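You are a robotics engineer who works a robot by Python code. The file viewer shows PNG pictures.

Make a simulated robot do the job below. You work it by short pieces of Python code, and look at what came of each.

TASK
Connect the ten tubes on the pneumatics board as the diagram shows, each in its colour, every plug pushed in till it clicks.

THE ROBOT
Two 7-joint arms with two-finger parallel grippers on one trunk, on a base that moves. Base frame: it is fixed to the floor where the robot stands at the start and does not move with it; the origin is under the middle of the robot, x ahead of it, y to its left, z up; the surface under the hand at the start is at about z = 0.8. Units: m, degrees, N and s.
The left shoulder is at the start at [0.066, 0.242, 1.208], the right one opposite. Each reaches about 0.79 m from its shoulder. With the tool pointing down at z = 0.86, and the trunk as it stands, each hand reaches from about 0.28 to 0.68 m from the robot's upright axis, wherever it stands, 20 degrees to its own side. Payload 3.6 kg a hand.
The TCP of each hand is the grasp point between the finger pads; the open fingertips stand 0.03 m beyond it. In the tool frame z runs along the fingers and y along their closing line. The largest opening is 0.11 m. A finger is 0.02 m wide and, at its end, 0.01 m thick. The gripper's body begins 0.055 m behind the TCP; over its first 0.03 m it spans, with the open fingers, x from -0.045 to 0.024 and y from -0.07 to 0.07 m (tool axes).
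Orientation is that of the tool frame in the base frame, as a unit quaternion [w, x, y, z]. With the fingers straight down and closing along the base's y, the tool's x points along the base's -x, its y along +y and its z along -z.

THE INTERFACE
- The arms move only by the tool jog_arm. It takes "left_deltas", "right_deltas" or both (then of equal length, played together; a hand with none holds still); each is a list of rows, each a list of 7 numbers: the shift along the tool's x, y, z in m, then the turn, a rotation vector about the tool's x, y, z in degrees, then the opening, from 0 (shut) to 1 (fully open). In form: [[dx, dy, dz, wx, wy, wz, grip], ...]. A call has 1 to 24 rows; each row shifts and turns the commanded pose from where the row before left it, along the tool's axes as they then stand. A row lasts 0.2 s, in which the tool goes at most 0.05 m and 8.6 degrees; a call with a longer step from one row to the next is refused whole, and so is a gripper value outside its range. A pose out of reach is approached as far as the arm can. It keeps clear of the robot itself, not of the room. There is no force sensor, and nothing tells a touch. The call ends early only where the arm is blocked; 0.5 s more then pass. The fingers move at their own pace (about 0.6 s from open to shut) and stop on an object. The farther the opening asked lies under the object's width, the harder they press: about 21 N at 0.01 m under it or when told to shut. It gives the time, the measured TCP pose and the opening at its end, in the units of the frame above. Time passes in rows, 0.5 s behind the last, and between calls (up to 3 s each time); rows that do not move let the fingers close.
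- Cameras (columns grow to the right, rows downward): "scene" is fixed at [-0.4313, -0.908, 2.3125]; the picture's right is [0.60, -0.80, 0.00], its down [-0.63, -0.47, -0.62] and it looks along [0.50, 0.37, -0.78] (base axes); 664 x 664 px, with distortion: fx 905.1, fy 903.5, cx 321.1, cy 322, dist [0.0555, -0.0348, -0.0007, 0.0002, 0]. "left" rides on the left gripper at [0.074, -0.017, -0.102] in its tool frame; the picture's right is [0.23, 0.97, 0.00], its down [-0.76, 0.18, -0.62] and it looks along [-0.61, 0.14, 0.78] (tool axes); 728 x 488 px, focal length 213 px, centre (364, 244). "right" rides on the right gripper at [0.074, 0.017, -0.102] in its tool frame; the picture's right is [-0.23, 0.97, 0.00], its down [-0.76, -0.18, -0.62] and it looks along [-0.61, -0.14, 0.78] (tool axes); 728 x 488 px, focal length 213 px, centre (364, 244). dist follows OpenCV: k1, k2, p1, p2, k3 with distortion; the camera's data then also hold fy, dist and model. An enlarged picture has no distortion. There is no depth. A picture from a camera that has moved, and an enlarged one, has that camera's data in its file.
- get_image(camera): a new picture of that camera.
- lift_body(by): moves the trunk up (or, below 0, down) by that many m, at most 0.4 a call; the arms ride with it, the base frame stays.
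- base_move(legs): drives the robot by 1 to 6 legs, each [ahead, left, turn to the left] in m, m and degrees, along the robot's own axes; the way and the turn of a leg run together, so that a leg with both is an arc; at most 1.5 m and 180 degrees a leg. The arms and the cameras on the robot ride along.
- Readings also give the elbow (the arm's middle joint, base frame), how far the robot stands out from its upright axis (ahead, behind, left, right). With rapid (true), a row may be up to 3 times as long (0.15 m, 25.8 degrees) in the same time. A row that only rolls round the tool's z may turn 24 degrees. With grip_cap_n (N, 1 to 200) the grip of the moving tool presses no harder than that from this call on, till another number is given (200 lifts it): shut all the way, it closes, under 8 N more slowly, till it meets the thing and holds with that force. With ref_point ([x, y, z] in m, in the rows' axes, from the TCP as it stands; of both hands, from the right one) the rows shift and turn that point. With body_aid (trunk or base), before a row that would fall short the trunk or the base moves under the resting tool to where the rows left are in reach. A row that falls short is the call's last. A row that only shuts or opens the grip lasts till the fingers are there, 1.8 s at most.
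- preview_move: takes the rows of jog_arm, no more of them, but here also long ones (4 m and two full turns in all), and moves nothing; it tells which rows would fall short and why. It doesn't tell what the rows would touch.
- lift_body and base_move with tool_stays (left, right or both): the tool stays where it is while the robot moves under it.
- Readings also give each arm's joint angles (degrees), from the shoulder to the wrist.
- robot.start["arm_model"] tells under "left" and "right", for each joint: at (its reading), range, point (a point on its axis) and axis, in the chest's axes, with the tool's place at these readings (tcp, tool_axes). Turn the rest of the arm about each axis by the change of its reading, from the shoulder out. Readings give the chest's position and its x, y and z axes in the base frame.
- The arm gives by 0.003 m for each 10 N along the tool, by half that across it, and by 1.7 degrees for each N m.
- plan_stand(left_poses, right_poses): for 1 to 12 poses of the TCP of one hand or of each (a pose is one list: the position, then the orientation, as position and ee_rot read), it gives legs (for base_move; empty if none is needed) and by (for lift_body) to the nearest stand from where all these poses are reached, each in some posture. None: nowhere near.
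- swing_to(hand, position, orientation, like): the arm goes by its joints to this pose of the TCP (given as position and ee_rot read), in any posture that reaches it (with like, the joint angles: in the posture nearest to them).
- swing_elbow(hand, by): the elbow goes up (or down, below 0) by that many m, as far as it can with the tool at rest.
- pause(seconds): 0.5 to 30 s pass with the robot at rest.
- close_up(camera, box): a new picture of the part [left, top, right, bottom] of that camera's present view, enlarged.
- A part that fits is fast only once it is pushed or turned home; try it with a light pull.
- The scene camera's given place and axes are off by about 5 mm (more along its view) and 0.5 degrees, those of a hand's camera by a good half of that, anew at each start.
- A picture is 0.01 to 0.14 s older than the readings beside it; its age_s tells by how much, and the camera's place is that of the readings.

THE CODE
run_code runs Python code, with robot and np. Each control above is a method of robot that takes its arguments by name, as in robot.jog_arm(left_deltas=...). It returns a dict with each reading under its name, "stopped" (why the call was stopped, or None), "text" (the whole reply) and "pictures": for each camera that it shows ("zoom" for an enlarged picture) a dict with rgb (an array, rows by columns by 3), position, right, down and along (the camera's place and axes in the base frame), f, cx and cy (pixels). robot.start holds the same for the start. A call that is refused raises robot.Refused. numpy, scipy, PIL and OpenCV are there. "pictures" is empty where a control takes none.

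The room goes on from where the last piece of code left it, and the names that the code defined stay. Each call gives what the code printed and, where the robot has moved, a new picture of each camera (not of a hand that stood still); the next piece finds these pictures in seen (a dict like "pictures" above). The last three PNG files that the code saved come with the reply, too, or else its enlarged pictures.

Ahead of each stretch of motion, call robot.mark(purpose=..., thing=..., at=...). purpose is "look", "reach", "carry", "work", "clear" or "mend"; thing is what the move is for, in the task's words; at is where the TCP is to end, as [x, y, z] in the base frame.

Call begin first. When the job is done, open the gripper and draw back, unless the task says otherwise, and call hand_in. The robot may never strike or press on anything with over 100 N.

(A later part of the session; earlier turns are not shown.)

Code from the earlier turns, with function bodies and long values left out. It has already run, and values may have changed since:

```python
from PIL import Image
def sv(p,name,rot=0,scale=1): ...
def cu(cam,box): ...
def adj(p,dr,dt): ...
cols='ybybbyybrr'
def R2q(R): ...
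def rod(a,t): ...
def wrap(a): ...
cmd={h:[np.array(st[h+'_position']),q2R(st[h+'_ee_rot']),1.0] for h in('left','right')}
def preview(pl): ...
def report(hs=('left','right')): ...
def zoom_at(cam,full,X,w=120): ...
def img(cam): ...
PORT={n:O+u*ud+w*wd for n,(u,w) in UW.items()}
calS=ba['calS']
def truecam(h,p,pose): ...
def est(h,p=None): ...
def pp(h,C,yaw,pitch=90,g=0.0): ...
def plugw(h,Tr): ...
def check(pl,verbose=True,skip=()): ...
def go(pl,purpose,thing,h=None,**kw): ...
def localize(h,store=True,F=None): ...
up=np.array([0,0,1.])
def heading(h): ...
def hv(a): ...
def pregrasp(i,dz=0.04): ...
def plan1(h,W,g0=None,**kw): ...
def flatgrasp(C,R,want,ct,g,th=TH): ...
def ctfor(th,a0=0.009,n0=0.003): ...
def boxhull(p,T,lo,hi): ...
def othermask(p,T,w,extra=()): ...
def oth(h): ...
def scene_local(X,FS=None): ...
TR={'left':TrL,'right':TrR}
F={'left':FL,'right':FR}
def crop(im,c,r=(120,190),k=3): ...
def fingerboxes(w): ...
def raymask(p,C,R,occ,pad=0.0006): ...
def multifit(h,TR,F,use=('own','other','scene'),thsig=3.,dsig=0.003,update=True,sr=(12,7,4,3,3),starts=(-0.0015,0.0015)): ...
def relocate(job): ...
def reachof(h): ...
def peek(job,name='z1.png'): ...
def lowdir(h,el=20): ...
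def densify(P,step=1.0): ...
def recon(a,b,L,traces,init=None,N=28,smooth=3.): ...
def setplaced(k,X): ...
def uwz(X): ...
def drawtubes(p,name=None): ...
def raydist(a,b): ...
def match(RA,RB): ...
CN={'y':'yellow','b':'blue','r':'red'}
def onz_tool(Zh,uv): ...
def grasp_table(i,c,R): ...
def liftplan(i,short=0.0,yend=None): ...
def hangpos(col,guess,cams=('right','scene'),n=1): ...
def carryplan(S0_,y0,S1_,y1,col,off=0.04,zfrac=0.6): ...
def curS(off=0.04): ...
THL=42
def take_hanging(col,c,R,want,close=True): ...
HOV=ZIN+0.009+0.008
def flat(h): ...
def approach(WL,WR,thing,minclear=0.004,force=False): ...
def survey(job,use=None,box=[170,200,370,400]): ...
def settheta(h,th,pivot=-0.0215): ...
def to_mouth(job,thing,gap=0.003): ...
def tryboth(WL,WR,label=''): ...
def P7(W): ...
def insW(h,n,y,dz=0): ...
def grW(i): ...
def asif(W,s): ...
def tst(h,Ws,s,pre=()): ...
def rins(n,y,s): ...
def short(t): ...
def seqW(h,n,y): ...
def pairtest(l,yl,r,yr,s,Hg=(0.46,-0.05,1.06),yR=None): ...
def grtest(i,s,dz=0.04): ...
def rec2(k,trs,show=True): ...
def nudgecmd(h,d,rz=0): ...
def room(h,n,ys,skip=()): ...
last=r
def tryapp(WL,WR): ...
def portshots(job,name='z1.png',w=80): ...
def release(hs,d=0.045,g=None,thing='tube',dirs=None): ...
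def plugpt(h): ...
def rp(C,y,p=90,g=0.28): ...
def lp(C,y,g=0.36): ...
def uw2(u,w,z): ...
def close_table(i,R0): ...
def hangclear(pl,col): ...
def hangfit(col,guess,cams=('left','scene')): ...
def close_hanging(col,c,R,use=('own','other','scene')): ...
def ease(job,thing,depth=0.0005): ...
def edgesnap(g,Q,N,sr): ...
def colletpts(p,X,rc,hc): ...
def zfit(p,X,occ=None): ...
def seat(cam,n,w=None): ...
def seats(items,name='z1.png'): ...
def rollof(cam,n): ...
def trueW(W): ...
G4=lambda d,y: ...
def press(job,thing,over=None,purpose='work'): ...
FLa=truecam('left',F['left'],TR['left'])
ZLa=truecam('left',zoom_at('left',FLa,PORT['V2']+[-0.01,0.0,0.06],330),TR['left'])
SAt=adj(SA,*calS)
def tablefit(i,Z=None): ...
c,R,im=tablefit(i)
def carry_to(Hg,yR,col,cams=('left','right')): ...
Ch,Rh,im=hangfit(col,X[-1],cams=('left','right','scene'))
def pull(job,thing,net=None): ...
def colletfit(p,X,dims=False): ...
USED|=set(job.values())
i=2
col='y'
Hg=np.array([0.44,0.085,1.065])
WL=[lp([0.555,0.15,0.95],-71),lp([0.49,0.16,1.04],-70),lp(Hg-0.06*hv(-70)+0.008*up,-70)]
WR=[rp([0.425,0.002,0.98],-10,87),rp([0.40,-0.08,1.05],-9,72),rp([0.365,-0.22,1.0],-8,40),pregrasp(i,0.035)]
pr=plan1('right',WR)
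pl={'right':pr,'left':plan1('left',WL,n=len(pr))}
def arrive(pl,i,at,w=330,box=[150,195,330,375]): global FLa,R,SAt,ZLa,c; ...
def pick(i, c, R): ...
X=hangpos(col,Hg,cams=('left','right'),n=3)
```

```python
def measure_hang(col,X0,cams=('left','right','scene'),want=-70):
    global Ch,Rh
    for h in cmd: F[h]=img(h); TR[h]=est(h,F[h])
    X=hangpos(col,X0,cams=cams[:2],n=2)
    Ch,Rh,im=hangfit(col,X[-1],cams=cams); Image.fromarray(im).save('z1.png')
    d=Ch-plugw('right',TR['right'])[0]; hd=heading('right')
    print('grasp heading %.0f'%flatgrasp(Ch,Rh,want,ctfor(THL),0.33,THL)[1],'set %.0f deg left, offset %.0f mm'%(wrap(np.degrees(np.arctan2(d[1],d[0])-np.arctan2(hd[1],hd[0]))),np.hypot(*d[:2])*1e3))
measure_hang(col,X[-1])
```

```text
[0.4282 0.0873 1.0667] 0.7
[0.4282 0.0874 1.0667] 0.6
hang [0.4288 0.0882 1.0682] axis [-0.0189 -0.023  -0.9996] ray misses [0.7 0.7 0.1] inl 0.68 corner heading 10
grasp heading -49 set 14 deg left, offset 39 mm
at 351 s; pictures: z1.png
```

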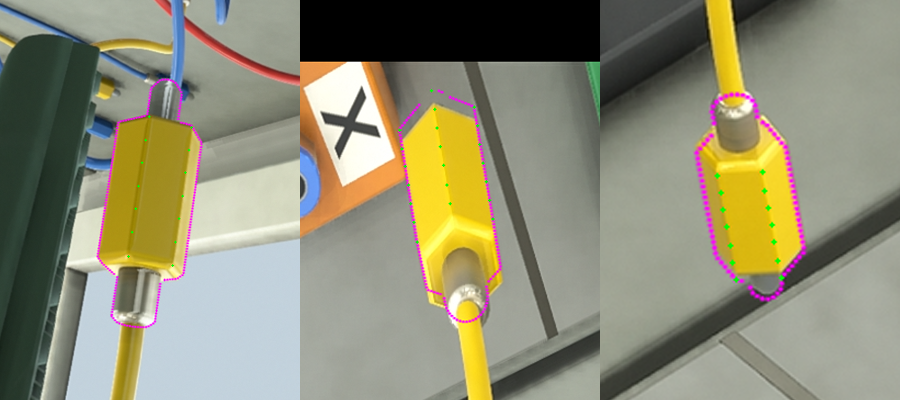

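```python
Rh=rod([0,0,1],np.radians(-4))@Rh
G,hd=take_hanging(col,Ch,Rh,-70); im=close_hanging(col,Ch,Rh); flat('left'); Image.fromarray(im).save('z1.png'); report()
job={'left':'Y','right':'S2.2'}; thing='yellow tube S2.2 to OR.Y'
yl,yr=-100,0
WL=[pp('left',[0.47,0.115,1.04],-72),pp('left',[0.497,0.125,0.985],-93),pp('left',PORT['Y']+[0.002,0.005,0.07],yl),pp('left',PORT['Y']+HOV*up,yl)]
WR=[pp('right',[0.405,0.055,1.21],42),pp('right',[0.39,0.072,1.08],12),pp('right',PORT['S2.2']+[-0.002,0.0,0.09],yr+1),pp('right',PORT['S2.2']+HOV*up,yr)]
pl=tryapp(WL,WR)
```

```text
heading -53
tubes 0.187 hands 0.124
7 rows; every row is in reach
in tool [ 2.8  0.2 23. ] off [ 1.1  0.2 -2.3] ray miss 1.6
width 0.0122
left c [ 1.52  0.03 24.03] theta 41.6 side 0.1 roll 32.8 was c [ 2.83  0.   22.99] theta 41.8 side 0.0 roll 30.0 inl 0.55 n 210 tip moved [-1.36  0.08  1.08]
left P [0.4216 0.1026 1.0861] meas-cmd mm [0.56 0.52 1.19] rot [ 0.18 -0.03 -0.34] w 0.0122 q [ 84  60 -70 120 105 -68  24]
right P [0.4214 0.0283 1.3329] meas-cmd mm [ 0.15  2.14 -1.99] rot [0.04 0.2  0.32] w 0.0137 q [ 111    1  -53   72  125 -109   38]
 hand-hand [121, 118, 115, 114, 108, 104, 99, 95, 93, 90, 89, 92, 97, 96, 92, 90, 89]
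  left tubes 186 184 175 166 157 148 138 128 117 106 97 90 85 81 77 71 69
  left wrist dist 0.356..0.556
  right tubes 344 330 309 288 267 247 230 214 199 183 165 149 130 114 106 101 98
  right wrist dist 0.425..0.514
 span/dz/devL/devR 45/244/-41/12 52/231/-51/5 63/214/-58/0 74/197/-62/0 84/179/-64/0 93/162/-64/2 101/147/-64/4 108/133/-63/7 115/118/-62/10 119/99/-60/14 121/78/-58/17 121/56/-57/19 121/36/-57/20 120/18/-58/20 118/6/-58/20 116/1/-59/20 115/0/-59/20
19 rows; every row is in reach
at 353 s; pictures: scene, left, z1.png
```

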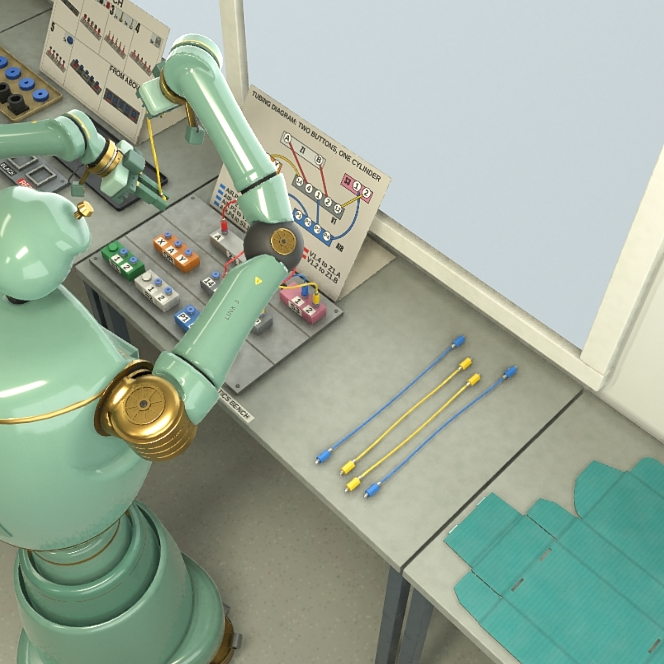

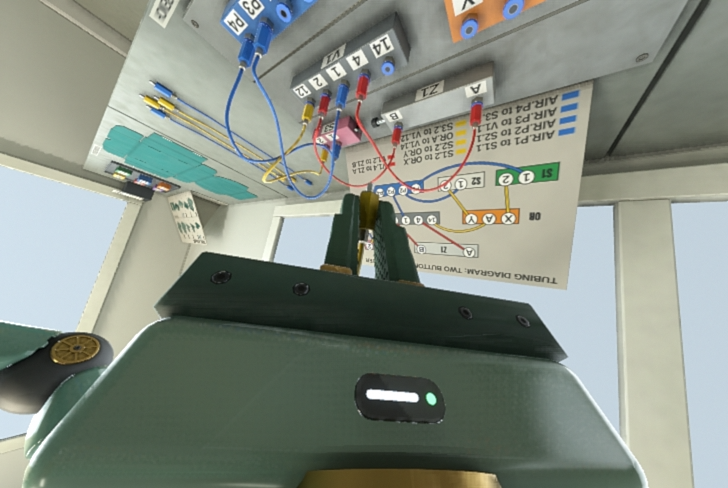

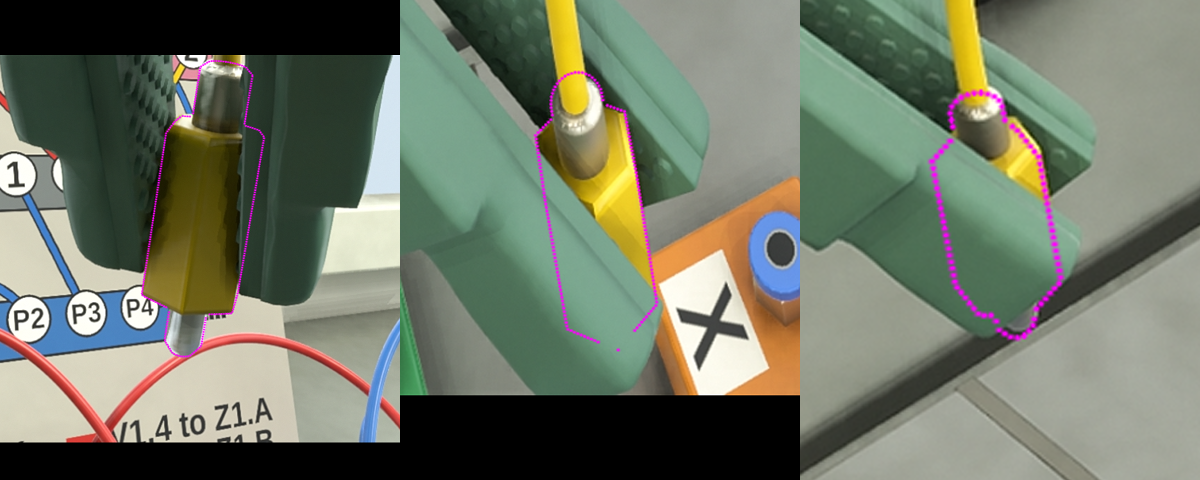

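```python
yr=-2
WR=[pp('right',[0.405,0.05,1.235],26),pp('right',[0.39,0.068,1.09],0),pp('right',PORT['S2.2']+[-0.002,0.0,0.09],yr),pp('right',PORT['S2.2']+HOV*up,yr)]
if approach(WL,WR,thing): survey(job,box=[100,170,300,370],use={'right':('own','other')})
```

```text
hand-hand [123, 123, 123, 122, 122, 122, 122, 121, 117, 112, 106, 99, 93, 90, 92, 96, 95, 92, 89, 88]
  left tubes 186 186 185 180 174 167 160 153 144 135 123 112 102 95 89 84 81 77 71 69
  left wrist dist 0.353..0.556
  right tubes 349 346 340 331 319 306 291 275 258 238 217 197 180 168 151 129 114 107 103 100
  right wrist dist 0.446..0.517
 span/dz/devL/devR 45/248/-39/14 49/247/-45/12 55/243/-51/12 62/237/-55/12 69/229/-58/13 76/219/-60/14 83/208/-61/16 92/196/-62/19 99/182/-62/21 106/165/-61/24 113/145/-60/26 119/123/-59/28 122/101/-58/28 122/78/-57/27 122/56/-57/26 121/35/-57/24 120/17/-58/23 118/6/-58/23 116/1/-59/22 115/0/-59/22
22 rows; every row is in reach
20 rows; every row is in reach
left ports ['X', 'S2.1'] res 0.1 shift [ 0.24  0.2  -0.69] [-0.01  0.01  0.04] sd [0.08 0.21 0.23] | true-cmd [-0.4  -1.27  0.23] [-0.08  0.17 -0.15]
right ports ['S2.2', 'S2.1', 'Y', 'P1'] res 0.7 shift [ 0.25 -0.77 -0.01] [-0.06  0.15 -0.02] sd [0.15 0.1  0.11] | true-cmd [-0.6   2.35 -0.02] [-0.28  0.18  0.77]
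left c [ 2.17 -0.21 22.62] theta 41.3 side 0.2 roll 32.7 was c [ 1.52  0.   24.03] theta 41.6 side 0.0 roll 30.0 inl 0.67 n 229 tip moved [ 0.55 -0.13 -1.33]
right c [-2.42 -0.03 28.27] theta 41.5 side -0.0 roll 57.3 was c [-3.3   0.1  28.73] theta 40.0 side 0.0 roll 0.0 inl 0.71 n 300 tip moved [ 1.31 -0.14 -0.83]
left Y tip offset mm [-0.06  0.78  8.19] axis [-0.0008 -0.0077 -1.    ]
right S2.2 tip offset mm [-2.26  1.52  6.72] axis [-0.0292 -0.0046 -0.9996]
at 358 s; pictures: scene, right, left, z1.png, z2.png
```

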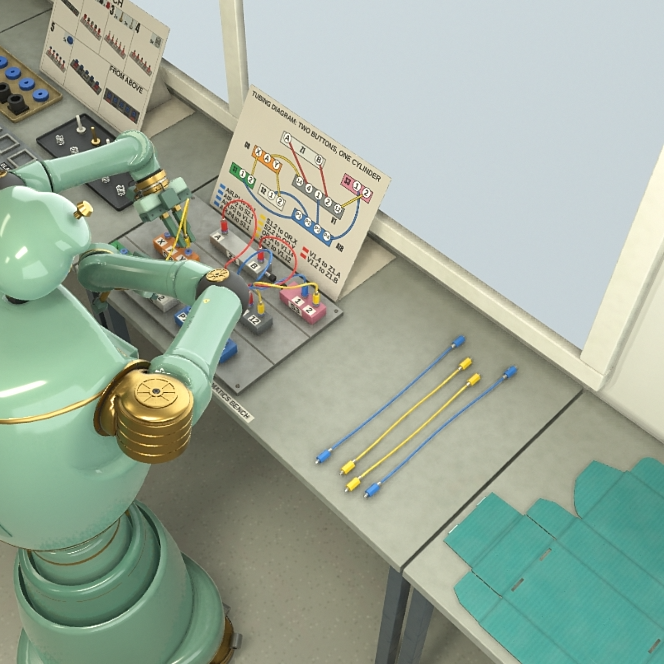

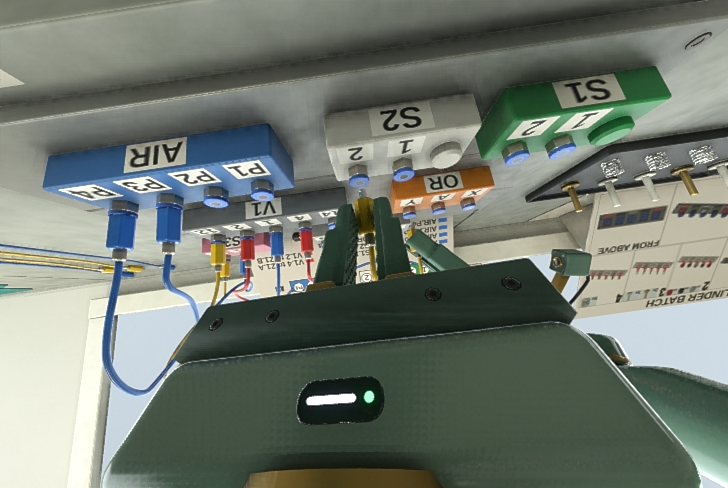

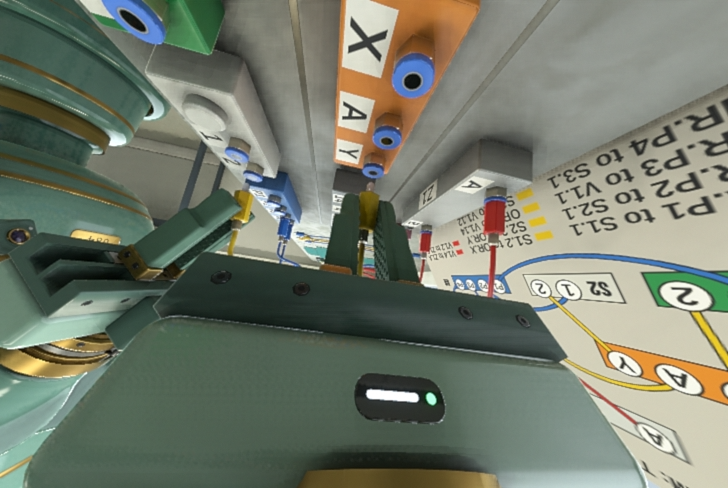

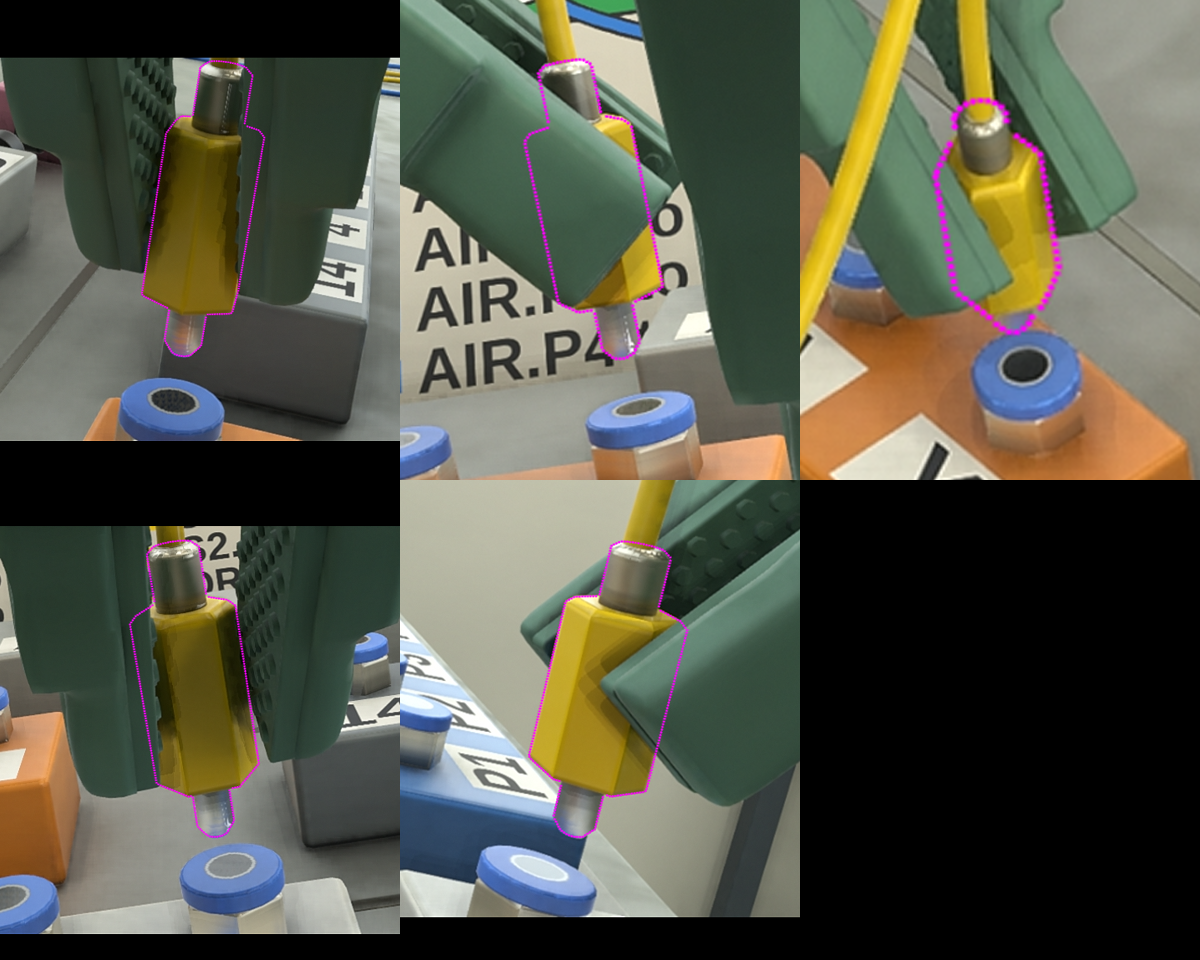

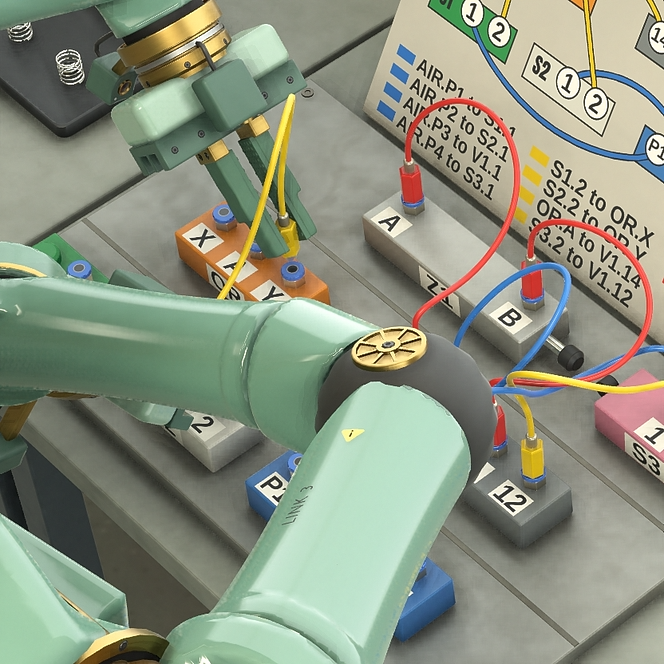

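```python
to_mouth(job,thing,gap=0.0025); relocate(job); portshots(job)
```

```text
3 rows; every row is in reach
left ports ['X', 'Y'] res 0.3 shift [1.3  0.62 0.4 ] [-0.03 -0.01  0.02] sd [0.1  0.25 0.22] | true-cmd [ 0.66 -1.03  0.85] [-0.16  0.08 -0.05]
right ports ['S1.1'] res 0.0 shift [ 0.49 -0.61  0.07] [-0.   -0.01 -0.03] sd [0.74 0.59 0.42] | true-cmd [-1.79  1.51  0.49] [0.13 0.13 0.28]
left Y tip offset mm [1.15 0.17 3.14]
right S2.2 tip offset mm [-1.17 -0.7   3.01]
at 359 s; pictures: scene, right, left, z1.png
```

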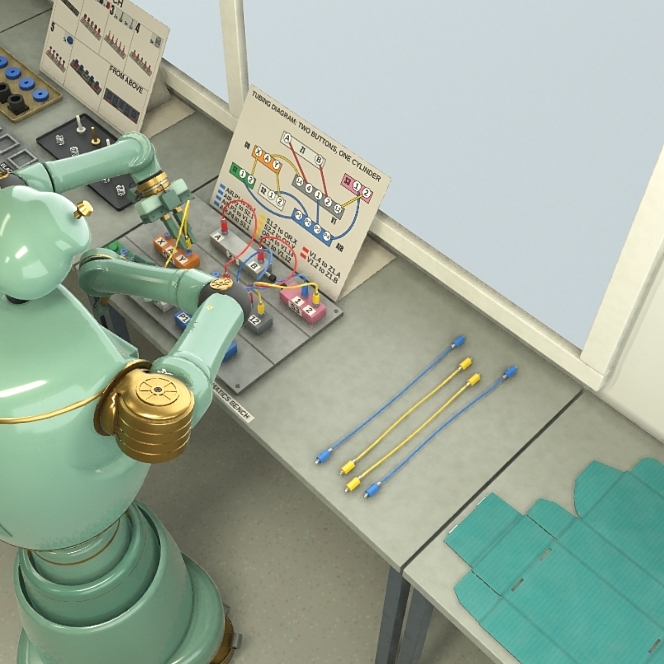

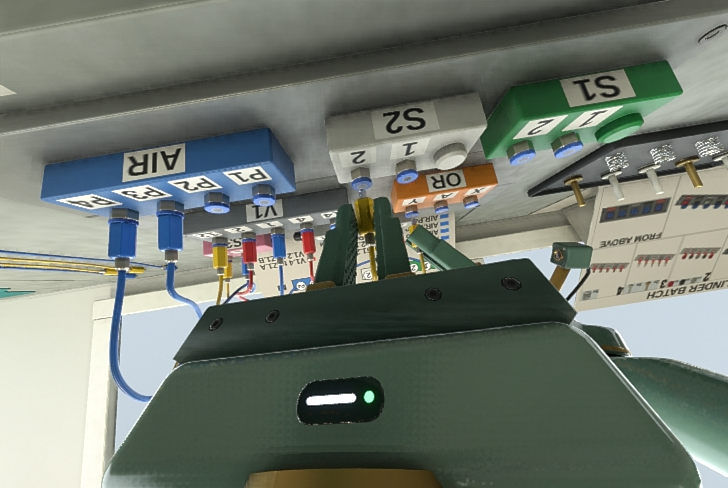

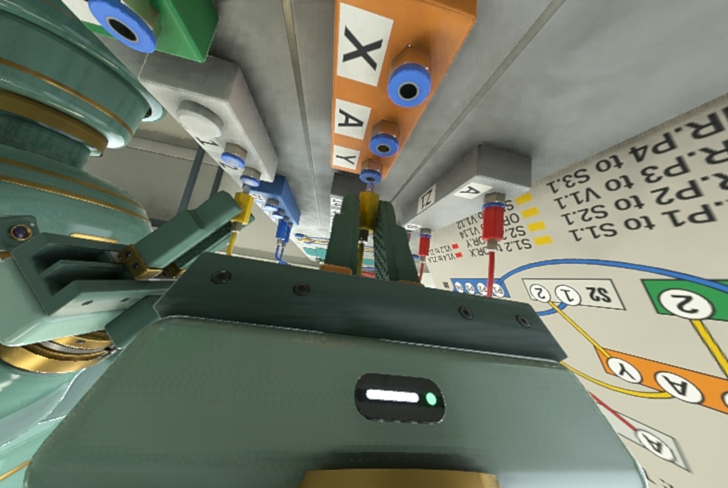

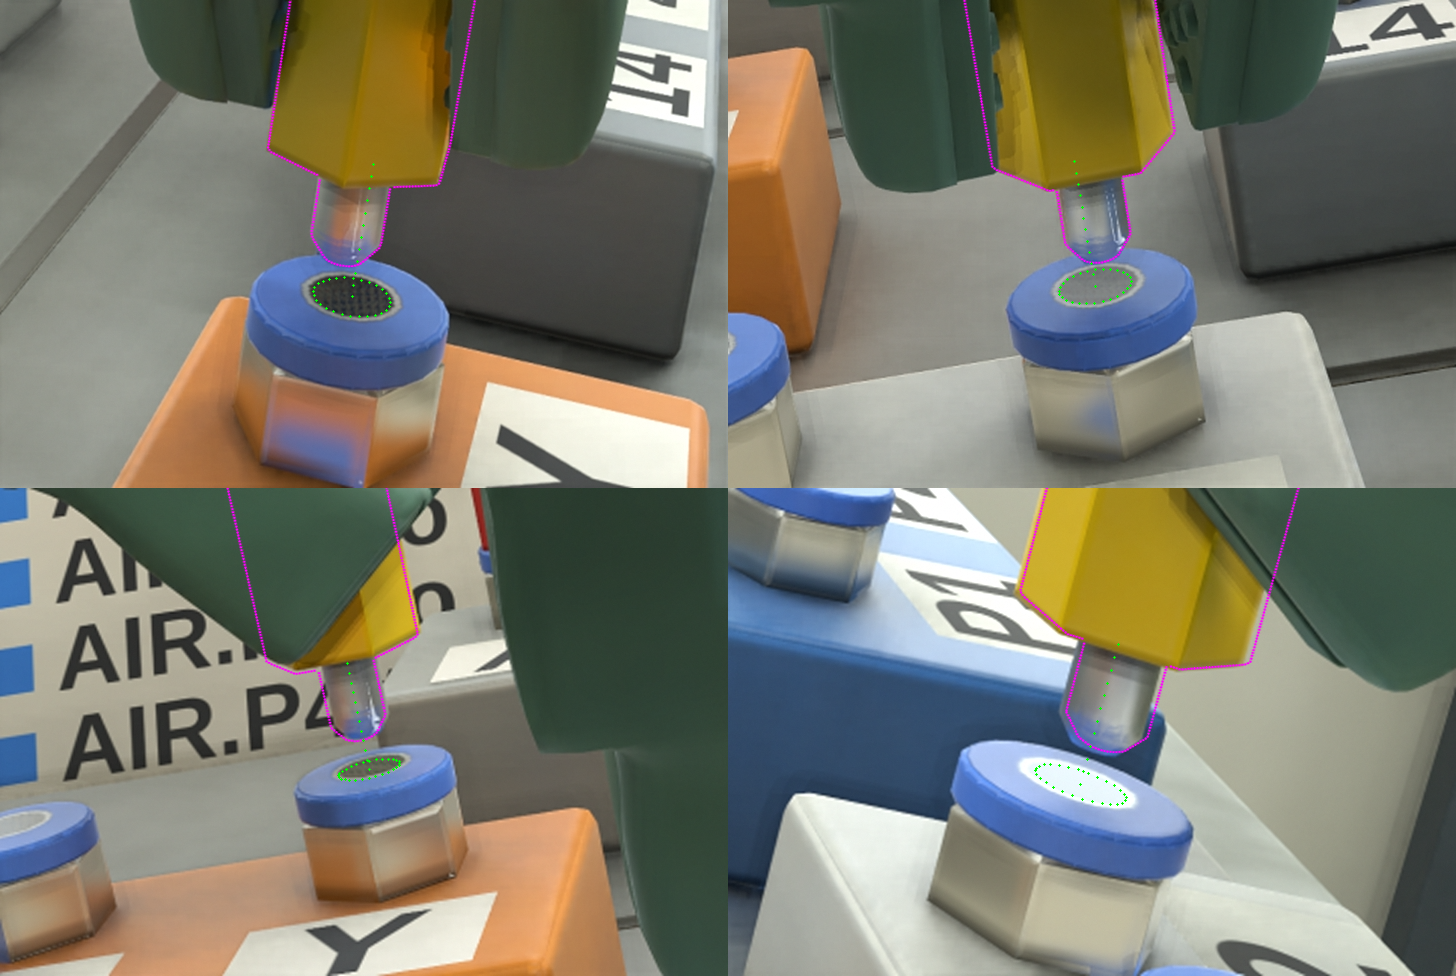

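```python
TR['right']=(TR['right'][0]+[0.0003,0.0002,0],TR['right'][1])
press(job,thing); relocate(job); portshots(job); seats([('left','Y'),('right','Y'),('right','S2.2'),('left','S2.2')],'z2.png')
```

```text
left reach 0.51 over 8.4
right reach 0.54 over 8.7
7 rows; every row is in reach
left ports ['X', 'S1.2', 'S2.1'] res 0.2 shift [1.07 0.8  0.04] [-0.02  0.04  0.  ] sd [0.06 0.1  0.12] | true-cmd [0.47 0.16 8.78] [-0.59 -0.23  0.1 ]
right ports [] res None shift [0. 0. 0.] [0. 0. 0.] sd [0.9 0.9 0.9] | true-cmd [-3.32  2.51  7.53] [-0.04 -1.16  0.45]
left Y tip offset mm [-0.11 -0.09 -9.41]
right S2.2 tip offset mm [  0.1    0.72 -10.19]
left Y gap 0.22 mm inl collet 0.06 plug 0.15
right Y gap -0.13 mm inl collet 0.47 plug 0.45
right S2.2 gap 0.23 mm inl collet 0.75 plug 0.62
left S2.2 gap 0.06 mm inl collet 0.73 plug 0.79
at 360 s; pictures: scene, right, left, z1.png, z2.png
```

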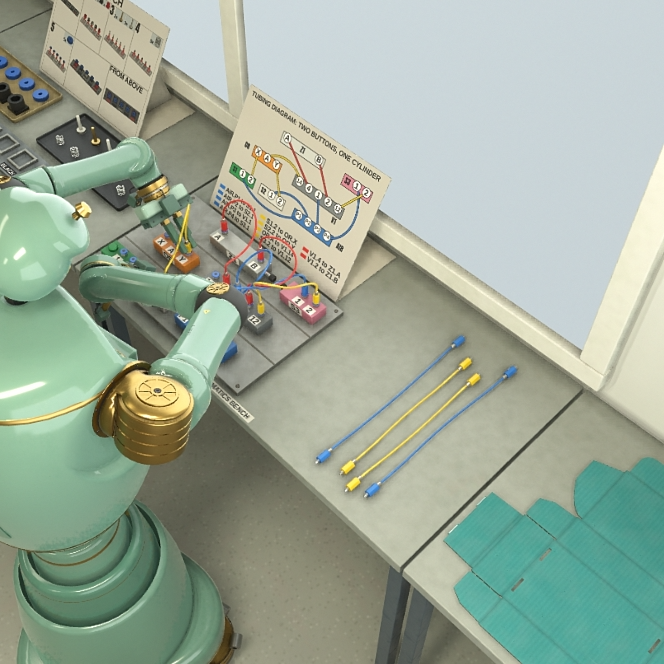

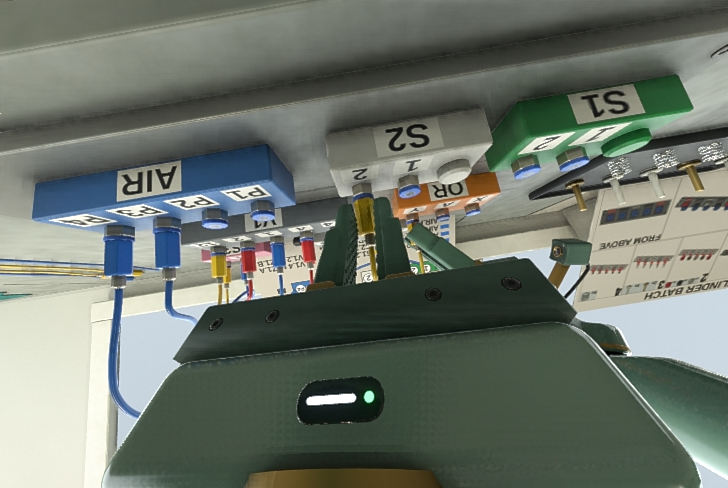

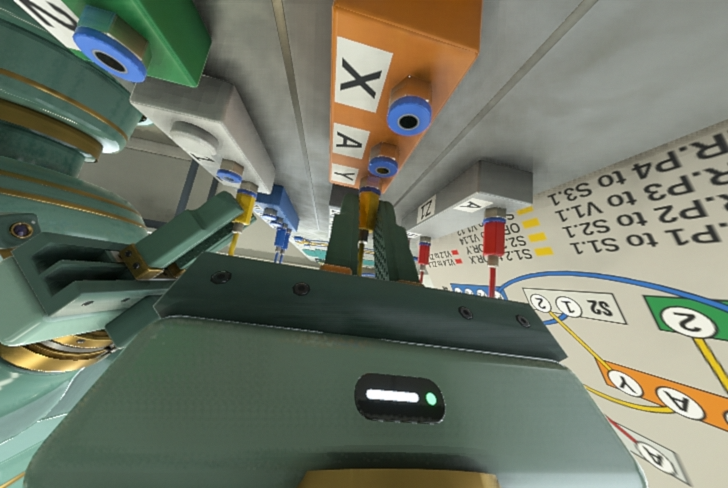

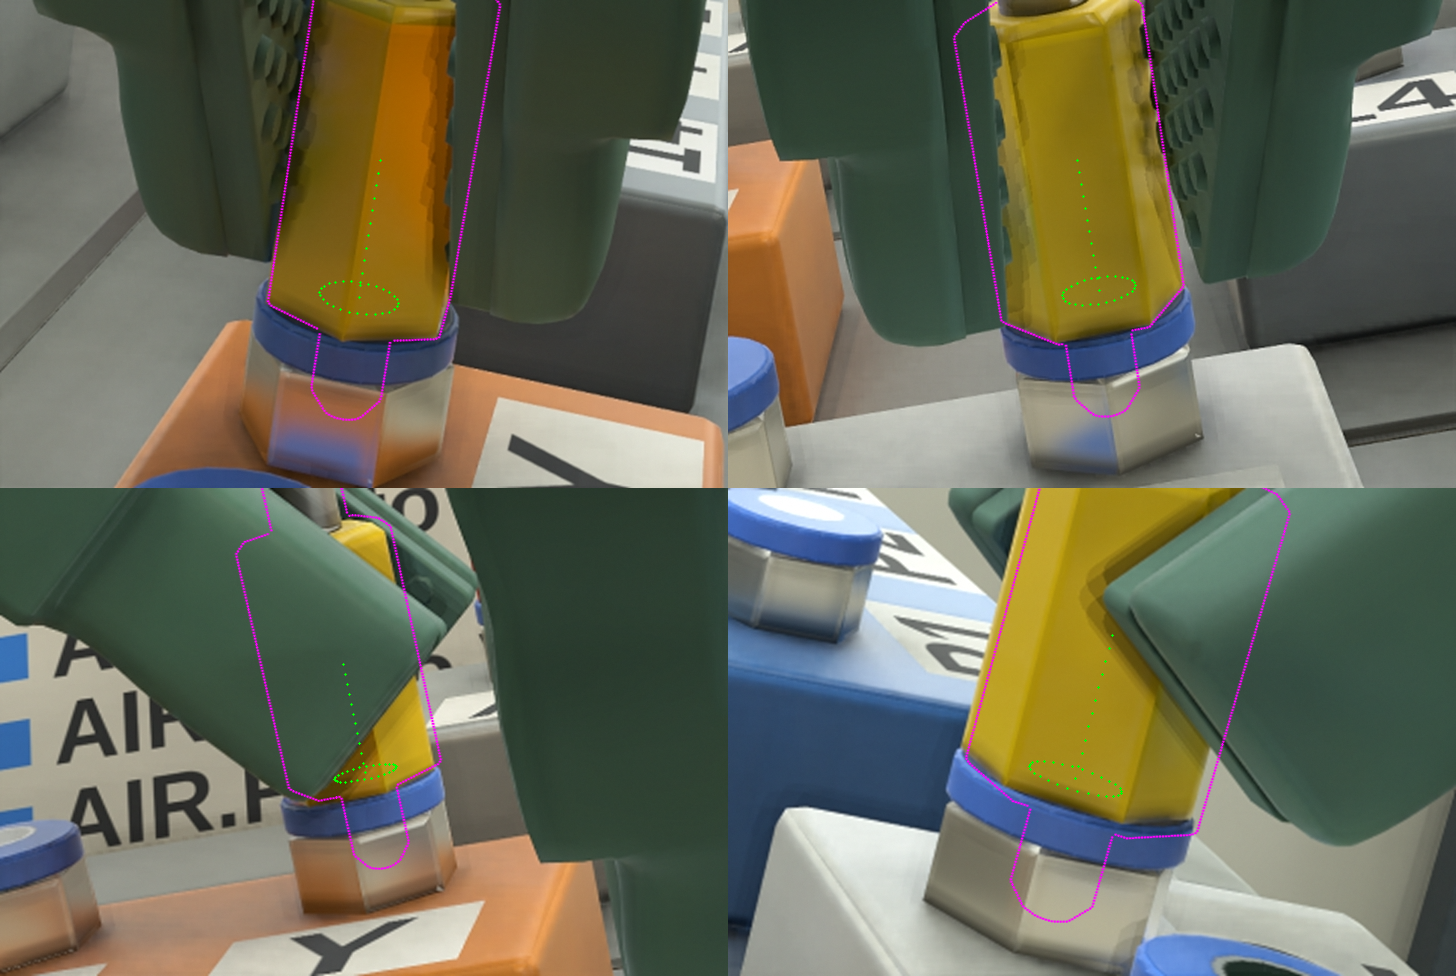

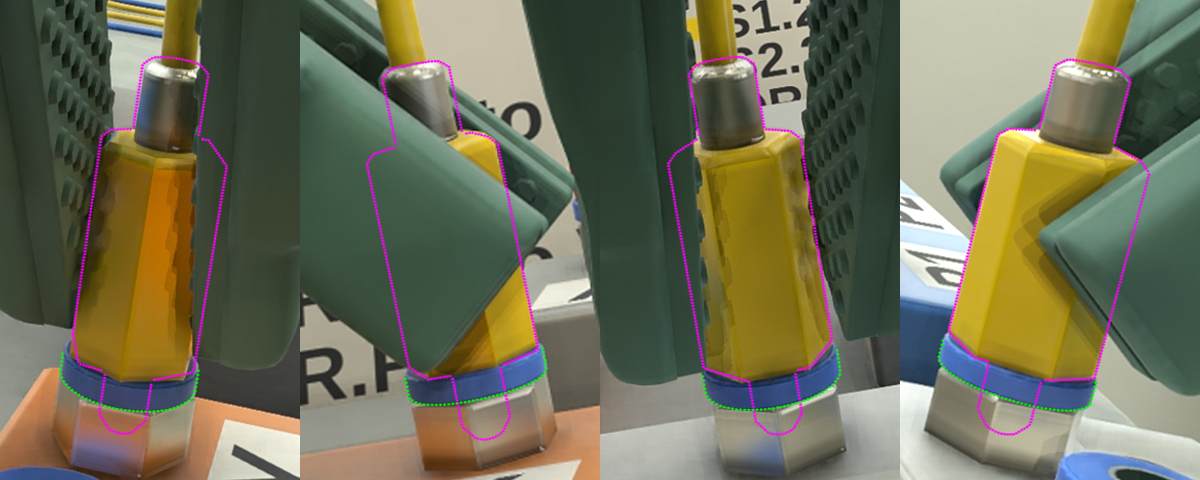

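```python
pull(job,thing); relocate(job); seats([('left','Y'),('right','Y'),('right','S2.2'),('left','S2.2')]); sv(cu('scene',[100,170,300,370]),'z2.png')
```

```text
left gave 7.9, rising 10.1
right gave 7.0, rising 9.3
3 rows; every row is in reach
left ports ['X', 'S1.2', 'S2.1'] res 0.3 shift [ 0.36 -0.11 -0.62] [-0.02  0.06 -0.  ] sd [0.06 0.1  0.12] | true-cmd [ 0.45 -1.15 -1.16] [-0.02  0.01 -0.01]
right ports ['S2.1'] res 0.1 shift [ 0.29 -0.91  0.58] [-0.   -0.01 -0.01] sd [0.86 0.13 0.36] | true-cmd [-0.85  1.87 -0.67] [-0.11  0.31  0.36]
left Y tip offset mm [-0.15 -0.02 -9.36]
right S2.2 tip offset mm [ 0.52  0.01 -9.59]
left Y gap -0.34 mm inl collet 0.07 plug 0.31
right Y gap -0.24 mm inl collet 0.52 plug 0.74
right S2.2 gap -0.48 mm inl collet 0.77 plug 0.28
left S2.2 gap 2.29 mm inl collet 0.78 plug 0.16
at 361 s; pictures: scene, z1.png, z2.png
```

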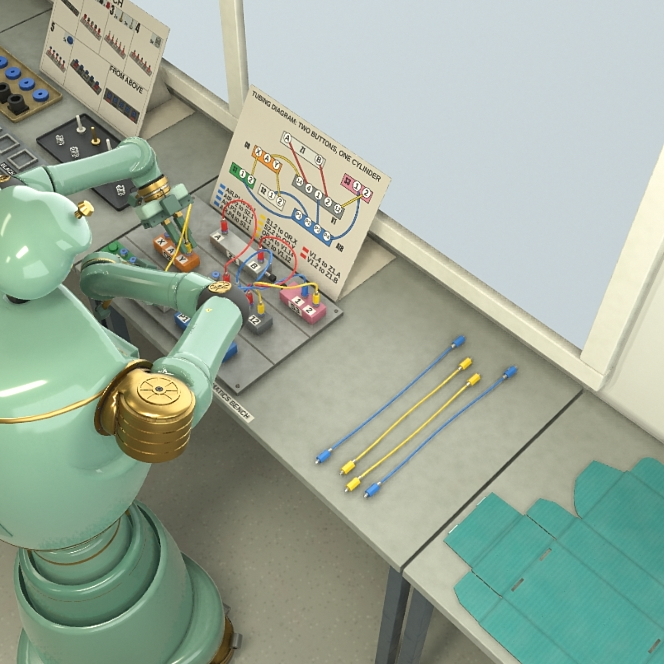

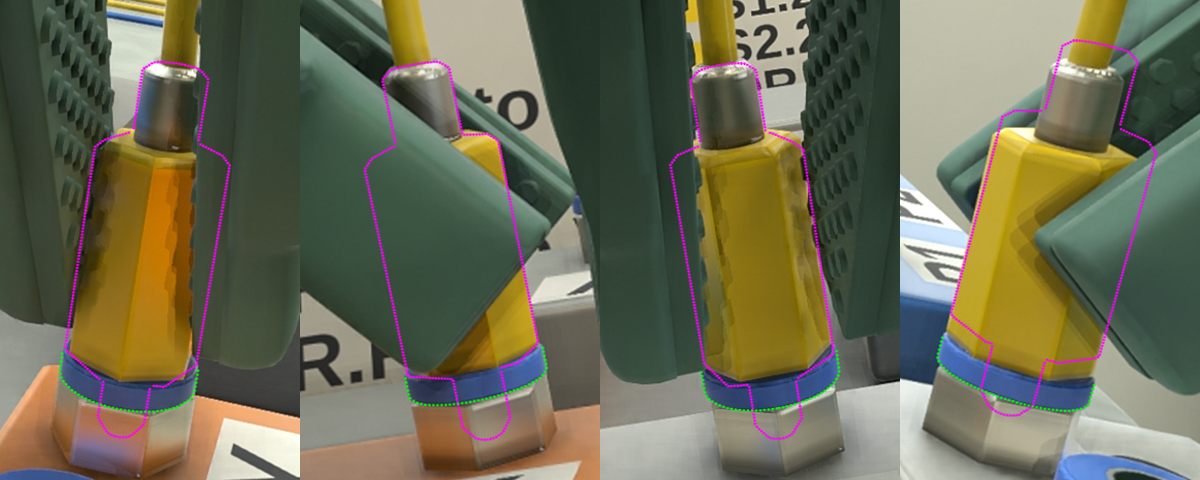

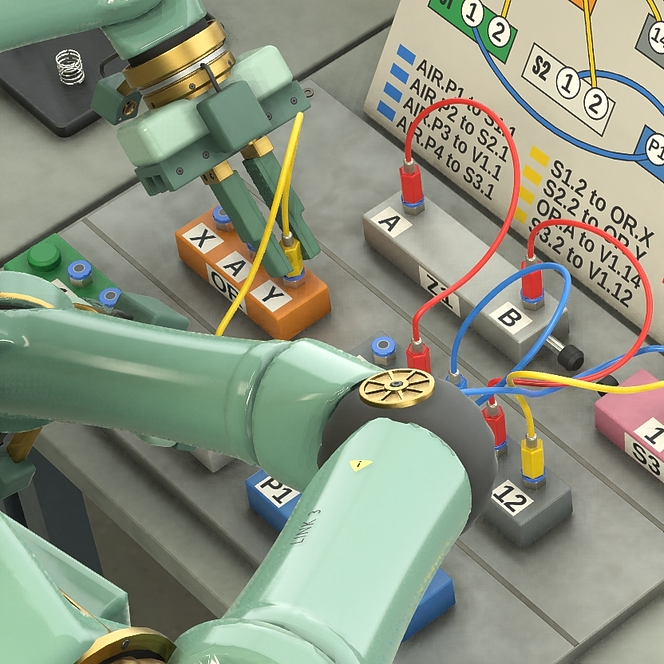

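```python
USED|=set(job.values()); release(['left','right'],thing=thing)
relocate({}); seats([('left','Y'),('right','Y'),('right','S2.2'),('left','S2.2'),('left','ZA')]); sv(cu('scene',[100,170,300,370]),'z2.png')
```

```text
4 rows; every row is in reach
left ports ['X', 'S1.1', 'S1.2'] res 0.4 shift [ 0.14 -0.03 -0.11] [0.04 0.04 0.03] sd [0.09 0.16 0.12] | true-cmd [ 1.81 -2.21  1.74] [-0.15 -0.05 -0.29]
right ports ['S2.1'] res 0.1 shift [ 0.33 -0.1   0.93] [ 0.01 -0.02 -0.  ] sd [0.88 0.19 0.39] | true-cmd [-1.86  2.29  0.54] [-0.09  0.43  0.42]
left Y gap 1.74 mm inl collet 0.39 plug 0.63
right Y gap 0.29 mm inl collet 0.05 plug 0.54
right S2.2 gap 0.40 mm inl collet 0.86 plug 0.73
left S2.2 gap 0.14 mm inl collet 0.84 plug 0.19
left ZA gap 0.13 mm inl collet 0.93 plug 0.44
at 363 s; pictures: scene, right, left, z1.png, z2.png
```

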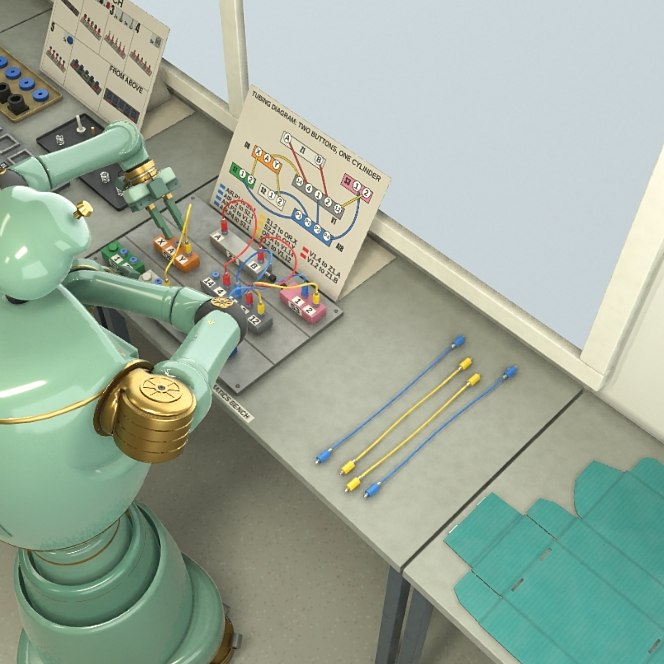

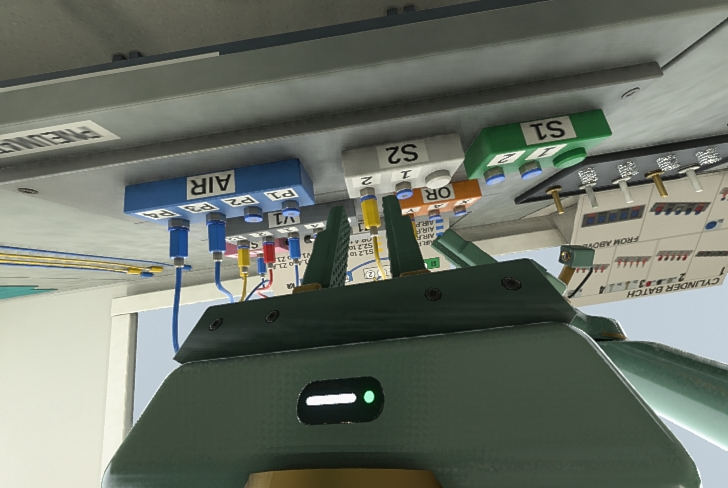

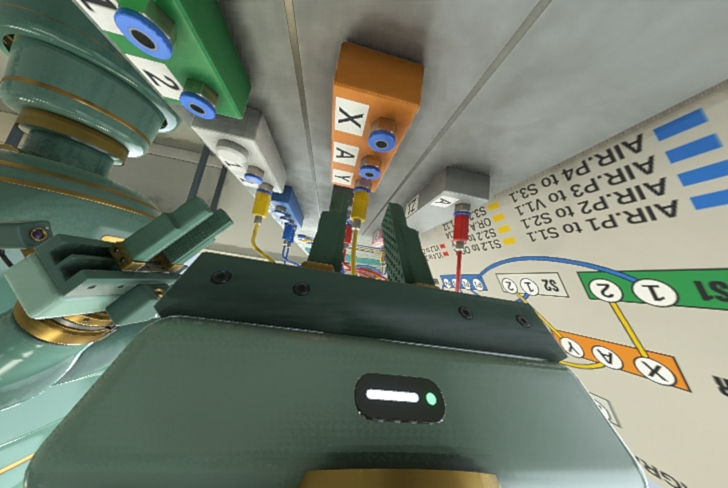

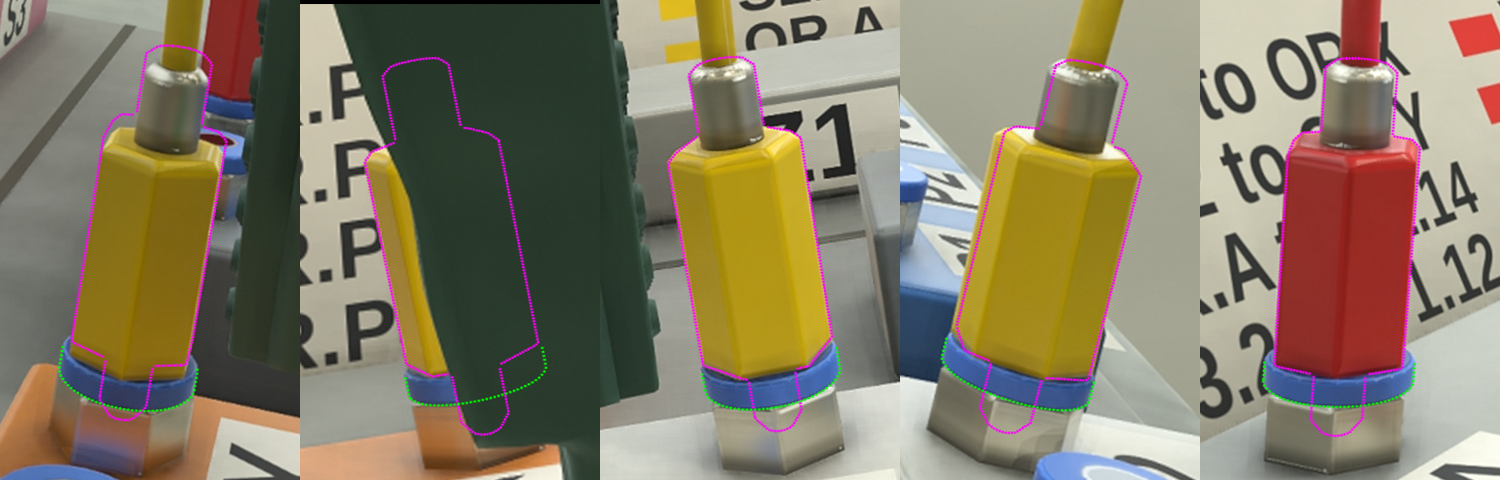

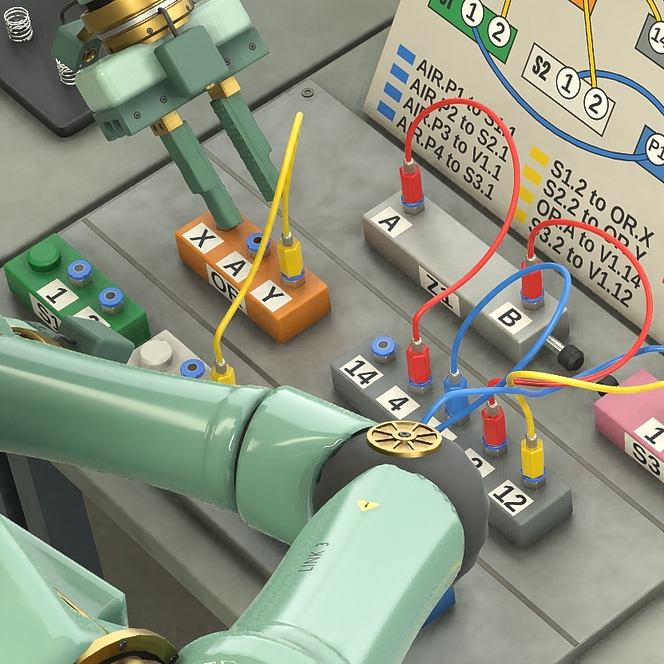

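```python
setplaced('Y2',np.array([uw2(*q) for q in[(-130,100,34),(-130,105,80),(-128,125,125),(-115,118,145),(-103,85,115),(-90,45,72),(-76,6,57),(-74,0,34)]]))
print(plugpt('right'),plugpt('left'))
i=5; col='y'; Hg=np.array([0.445,0.085,1.07])
WR=[rp([0.345,0.055,0.965],-3,80),rp([0.35,-0.06,1.04],-6,60),rp([0.33,-0.26,1.0],-8,30),pregrasp(i,0.04)]
WL=[lp([0.495,0.175,0.95],-90),lp([0.455,0.17,1.04],-72),lp(Hg-0.06*hv(-62)+0.008*up,-62)]
def reachplan(WR,WL,i):
    pr=plan1('right',WR); pl={'right':pr,'left':plan1('left',WL,n=len(pr))}; o=check(pl)
    r=preview({'right':pr+[pregrasp(i,0.015),pregrasp(i,0)],'left':pl['left']+[pl['left'][-1]]*2})
    return pl,('every row' in r['text'] and min(min(x[1][0],x[2][0]) for x in o)>0.015 and min(x[4] for x in o)>0.27 and min(x[0] for x in o)>0.04)
pl,ok=reachplan(WR,WL,i)
if ok: arrive(pl,i,PORT['Y']+[-0.02,-0.03,0.06],w=360,box=[120,185,300,365])
```

```text
[0.3509 0.0757 0.8822] [0.5043 0.1544 0.8792]
 hand-hand [148, 160, 174, 197, 223, 252, 282, 313, 343, 376, 413, 449, 480, 507, 534, 555, 562]
  left tubes 29 35 40 45 48 51 54 59 65 72 80 88 96 101 107 111 113
  left wrist dist 0.366..0.568
  right tubes 34 51 80 100 75 57 51 51 79 108 118 138 162 187 217 241 248
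  right wrist dist 0.389..0.530
19 rows; every row is in reach
17 rows; every row is in reach
t 367.3 rows 17
right P [ 0.3101 -0.4607  0.867 ] meas-cmd mm [3.49 1.04 0.31] rot [-0.38 -0.03  0.42] w 0.0306 q [  71   51  -90   67  160 -144   83]
left P [0.4113 0.1526 1.0971] meas-cmd mm [ 1.41  0.01 -0.19] rot [-0.06 -0.05 -0.47] w 0.0389 q [ 81  68 -65 116 121 -72   3]
left ports ['ORA', 'P1', 'P2', 'V14'] res 0.2 shift [ 0.36 -0.06 -0.48] [-0.01 -0.01  0.06] sd [0.44 0.36 0.29] | true-cmd [ 1.36 -0.75  0.79] [-0.06 -0.06 -0.31]
plug [ 0.2888 -0.4576  0.8067] was [ 0.2883 -0.458   0.8062] yaw -9.3 inl 0.86 sd z 0.30
at 367 s; pictures: scene, right, left, z1.png, z2.png, z3.png
```

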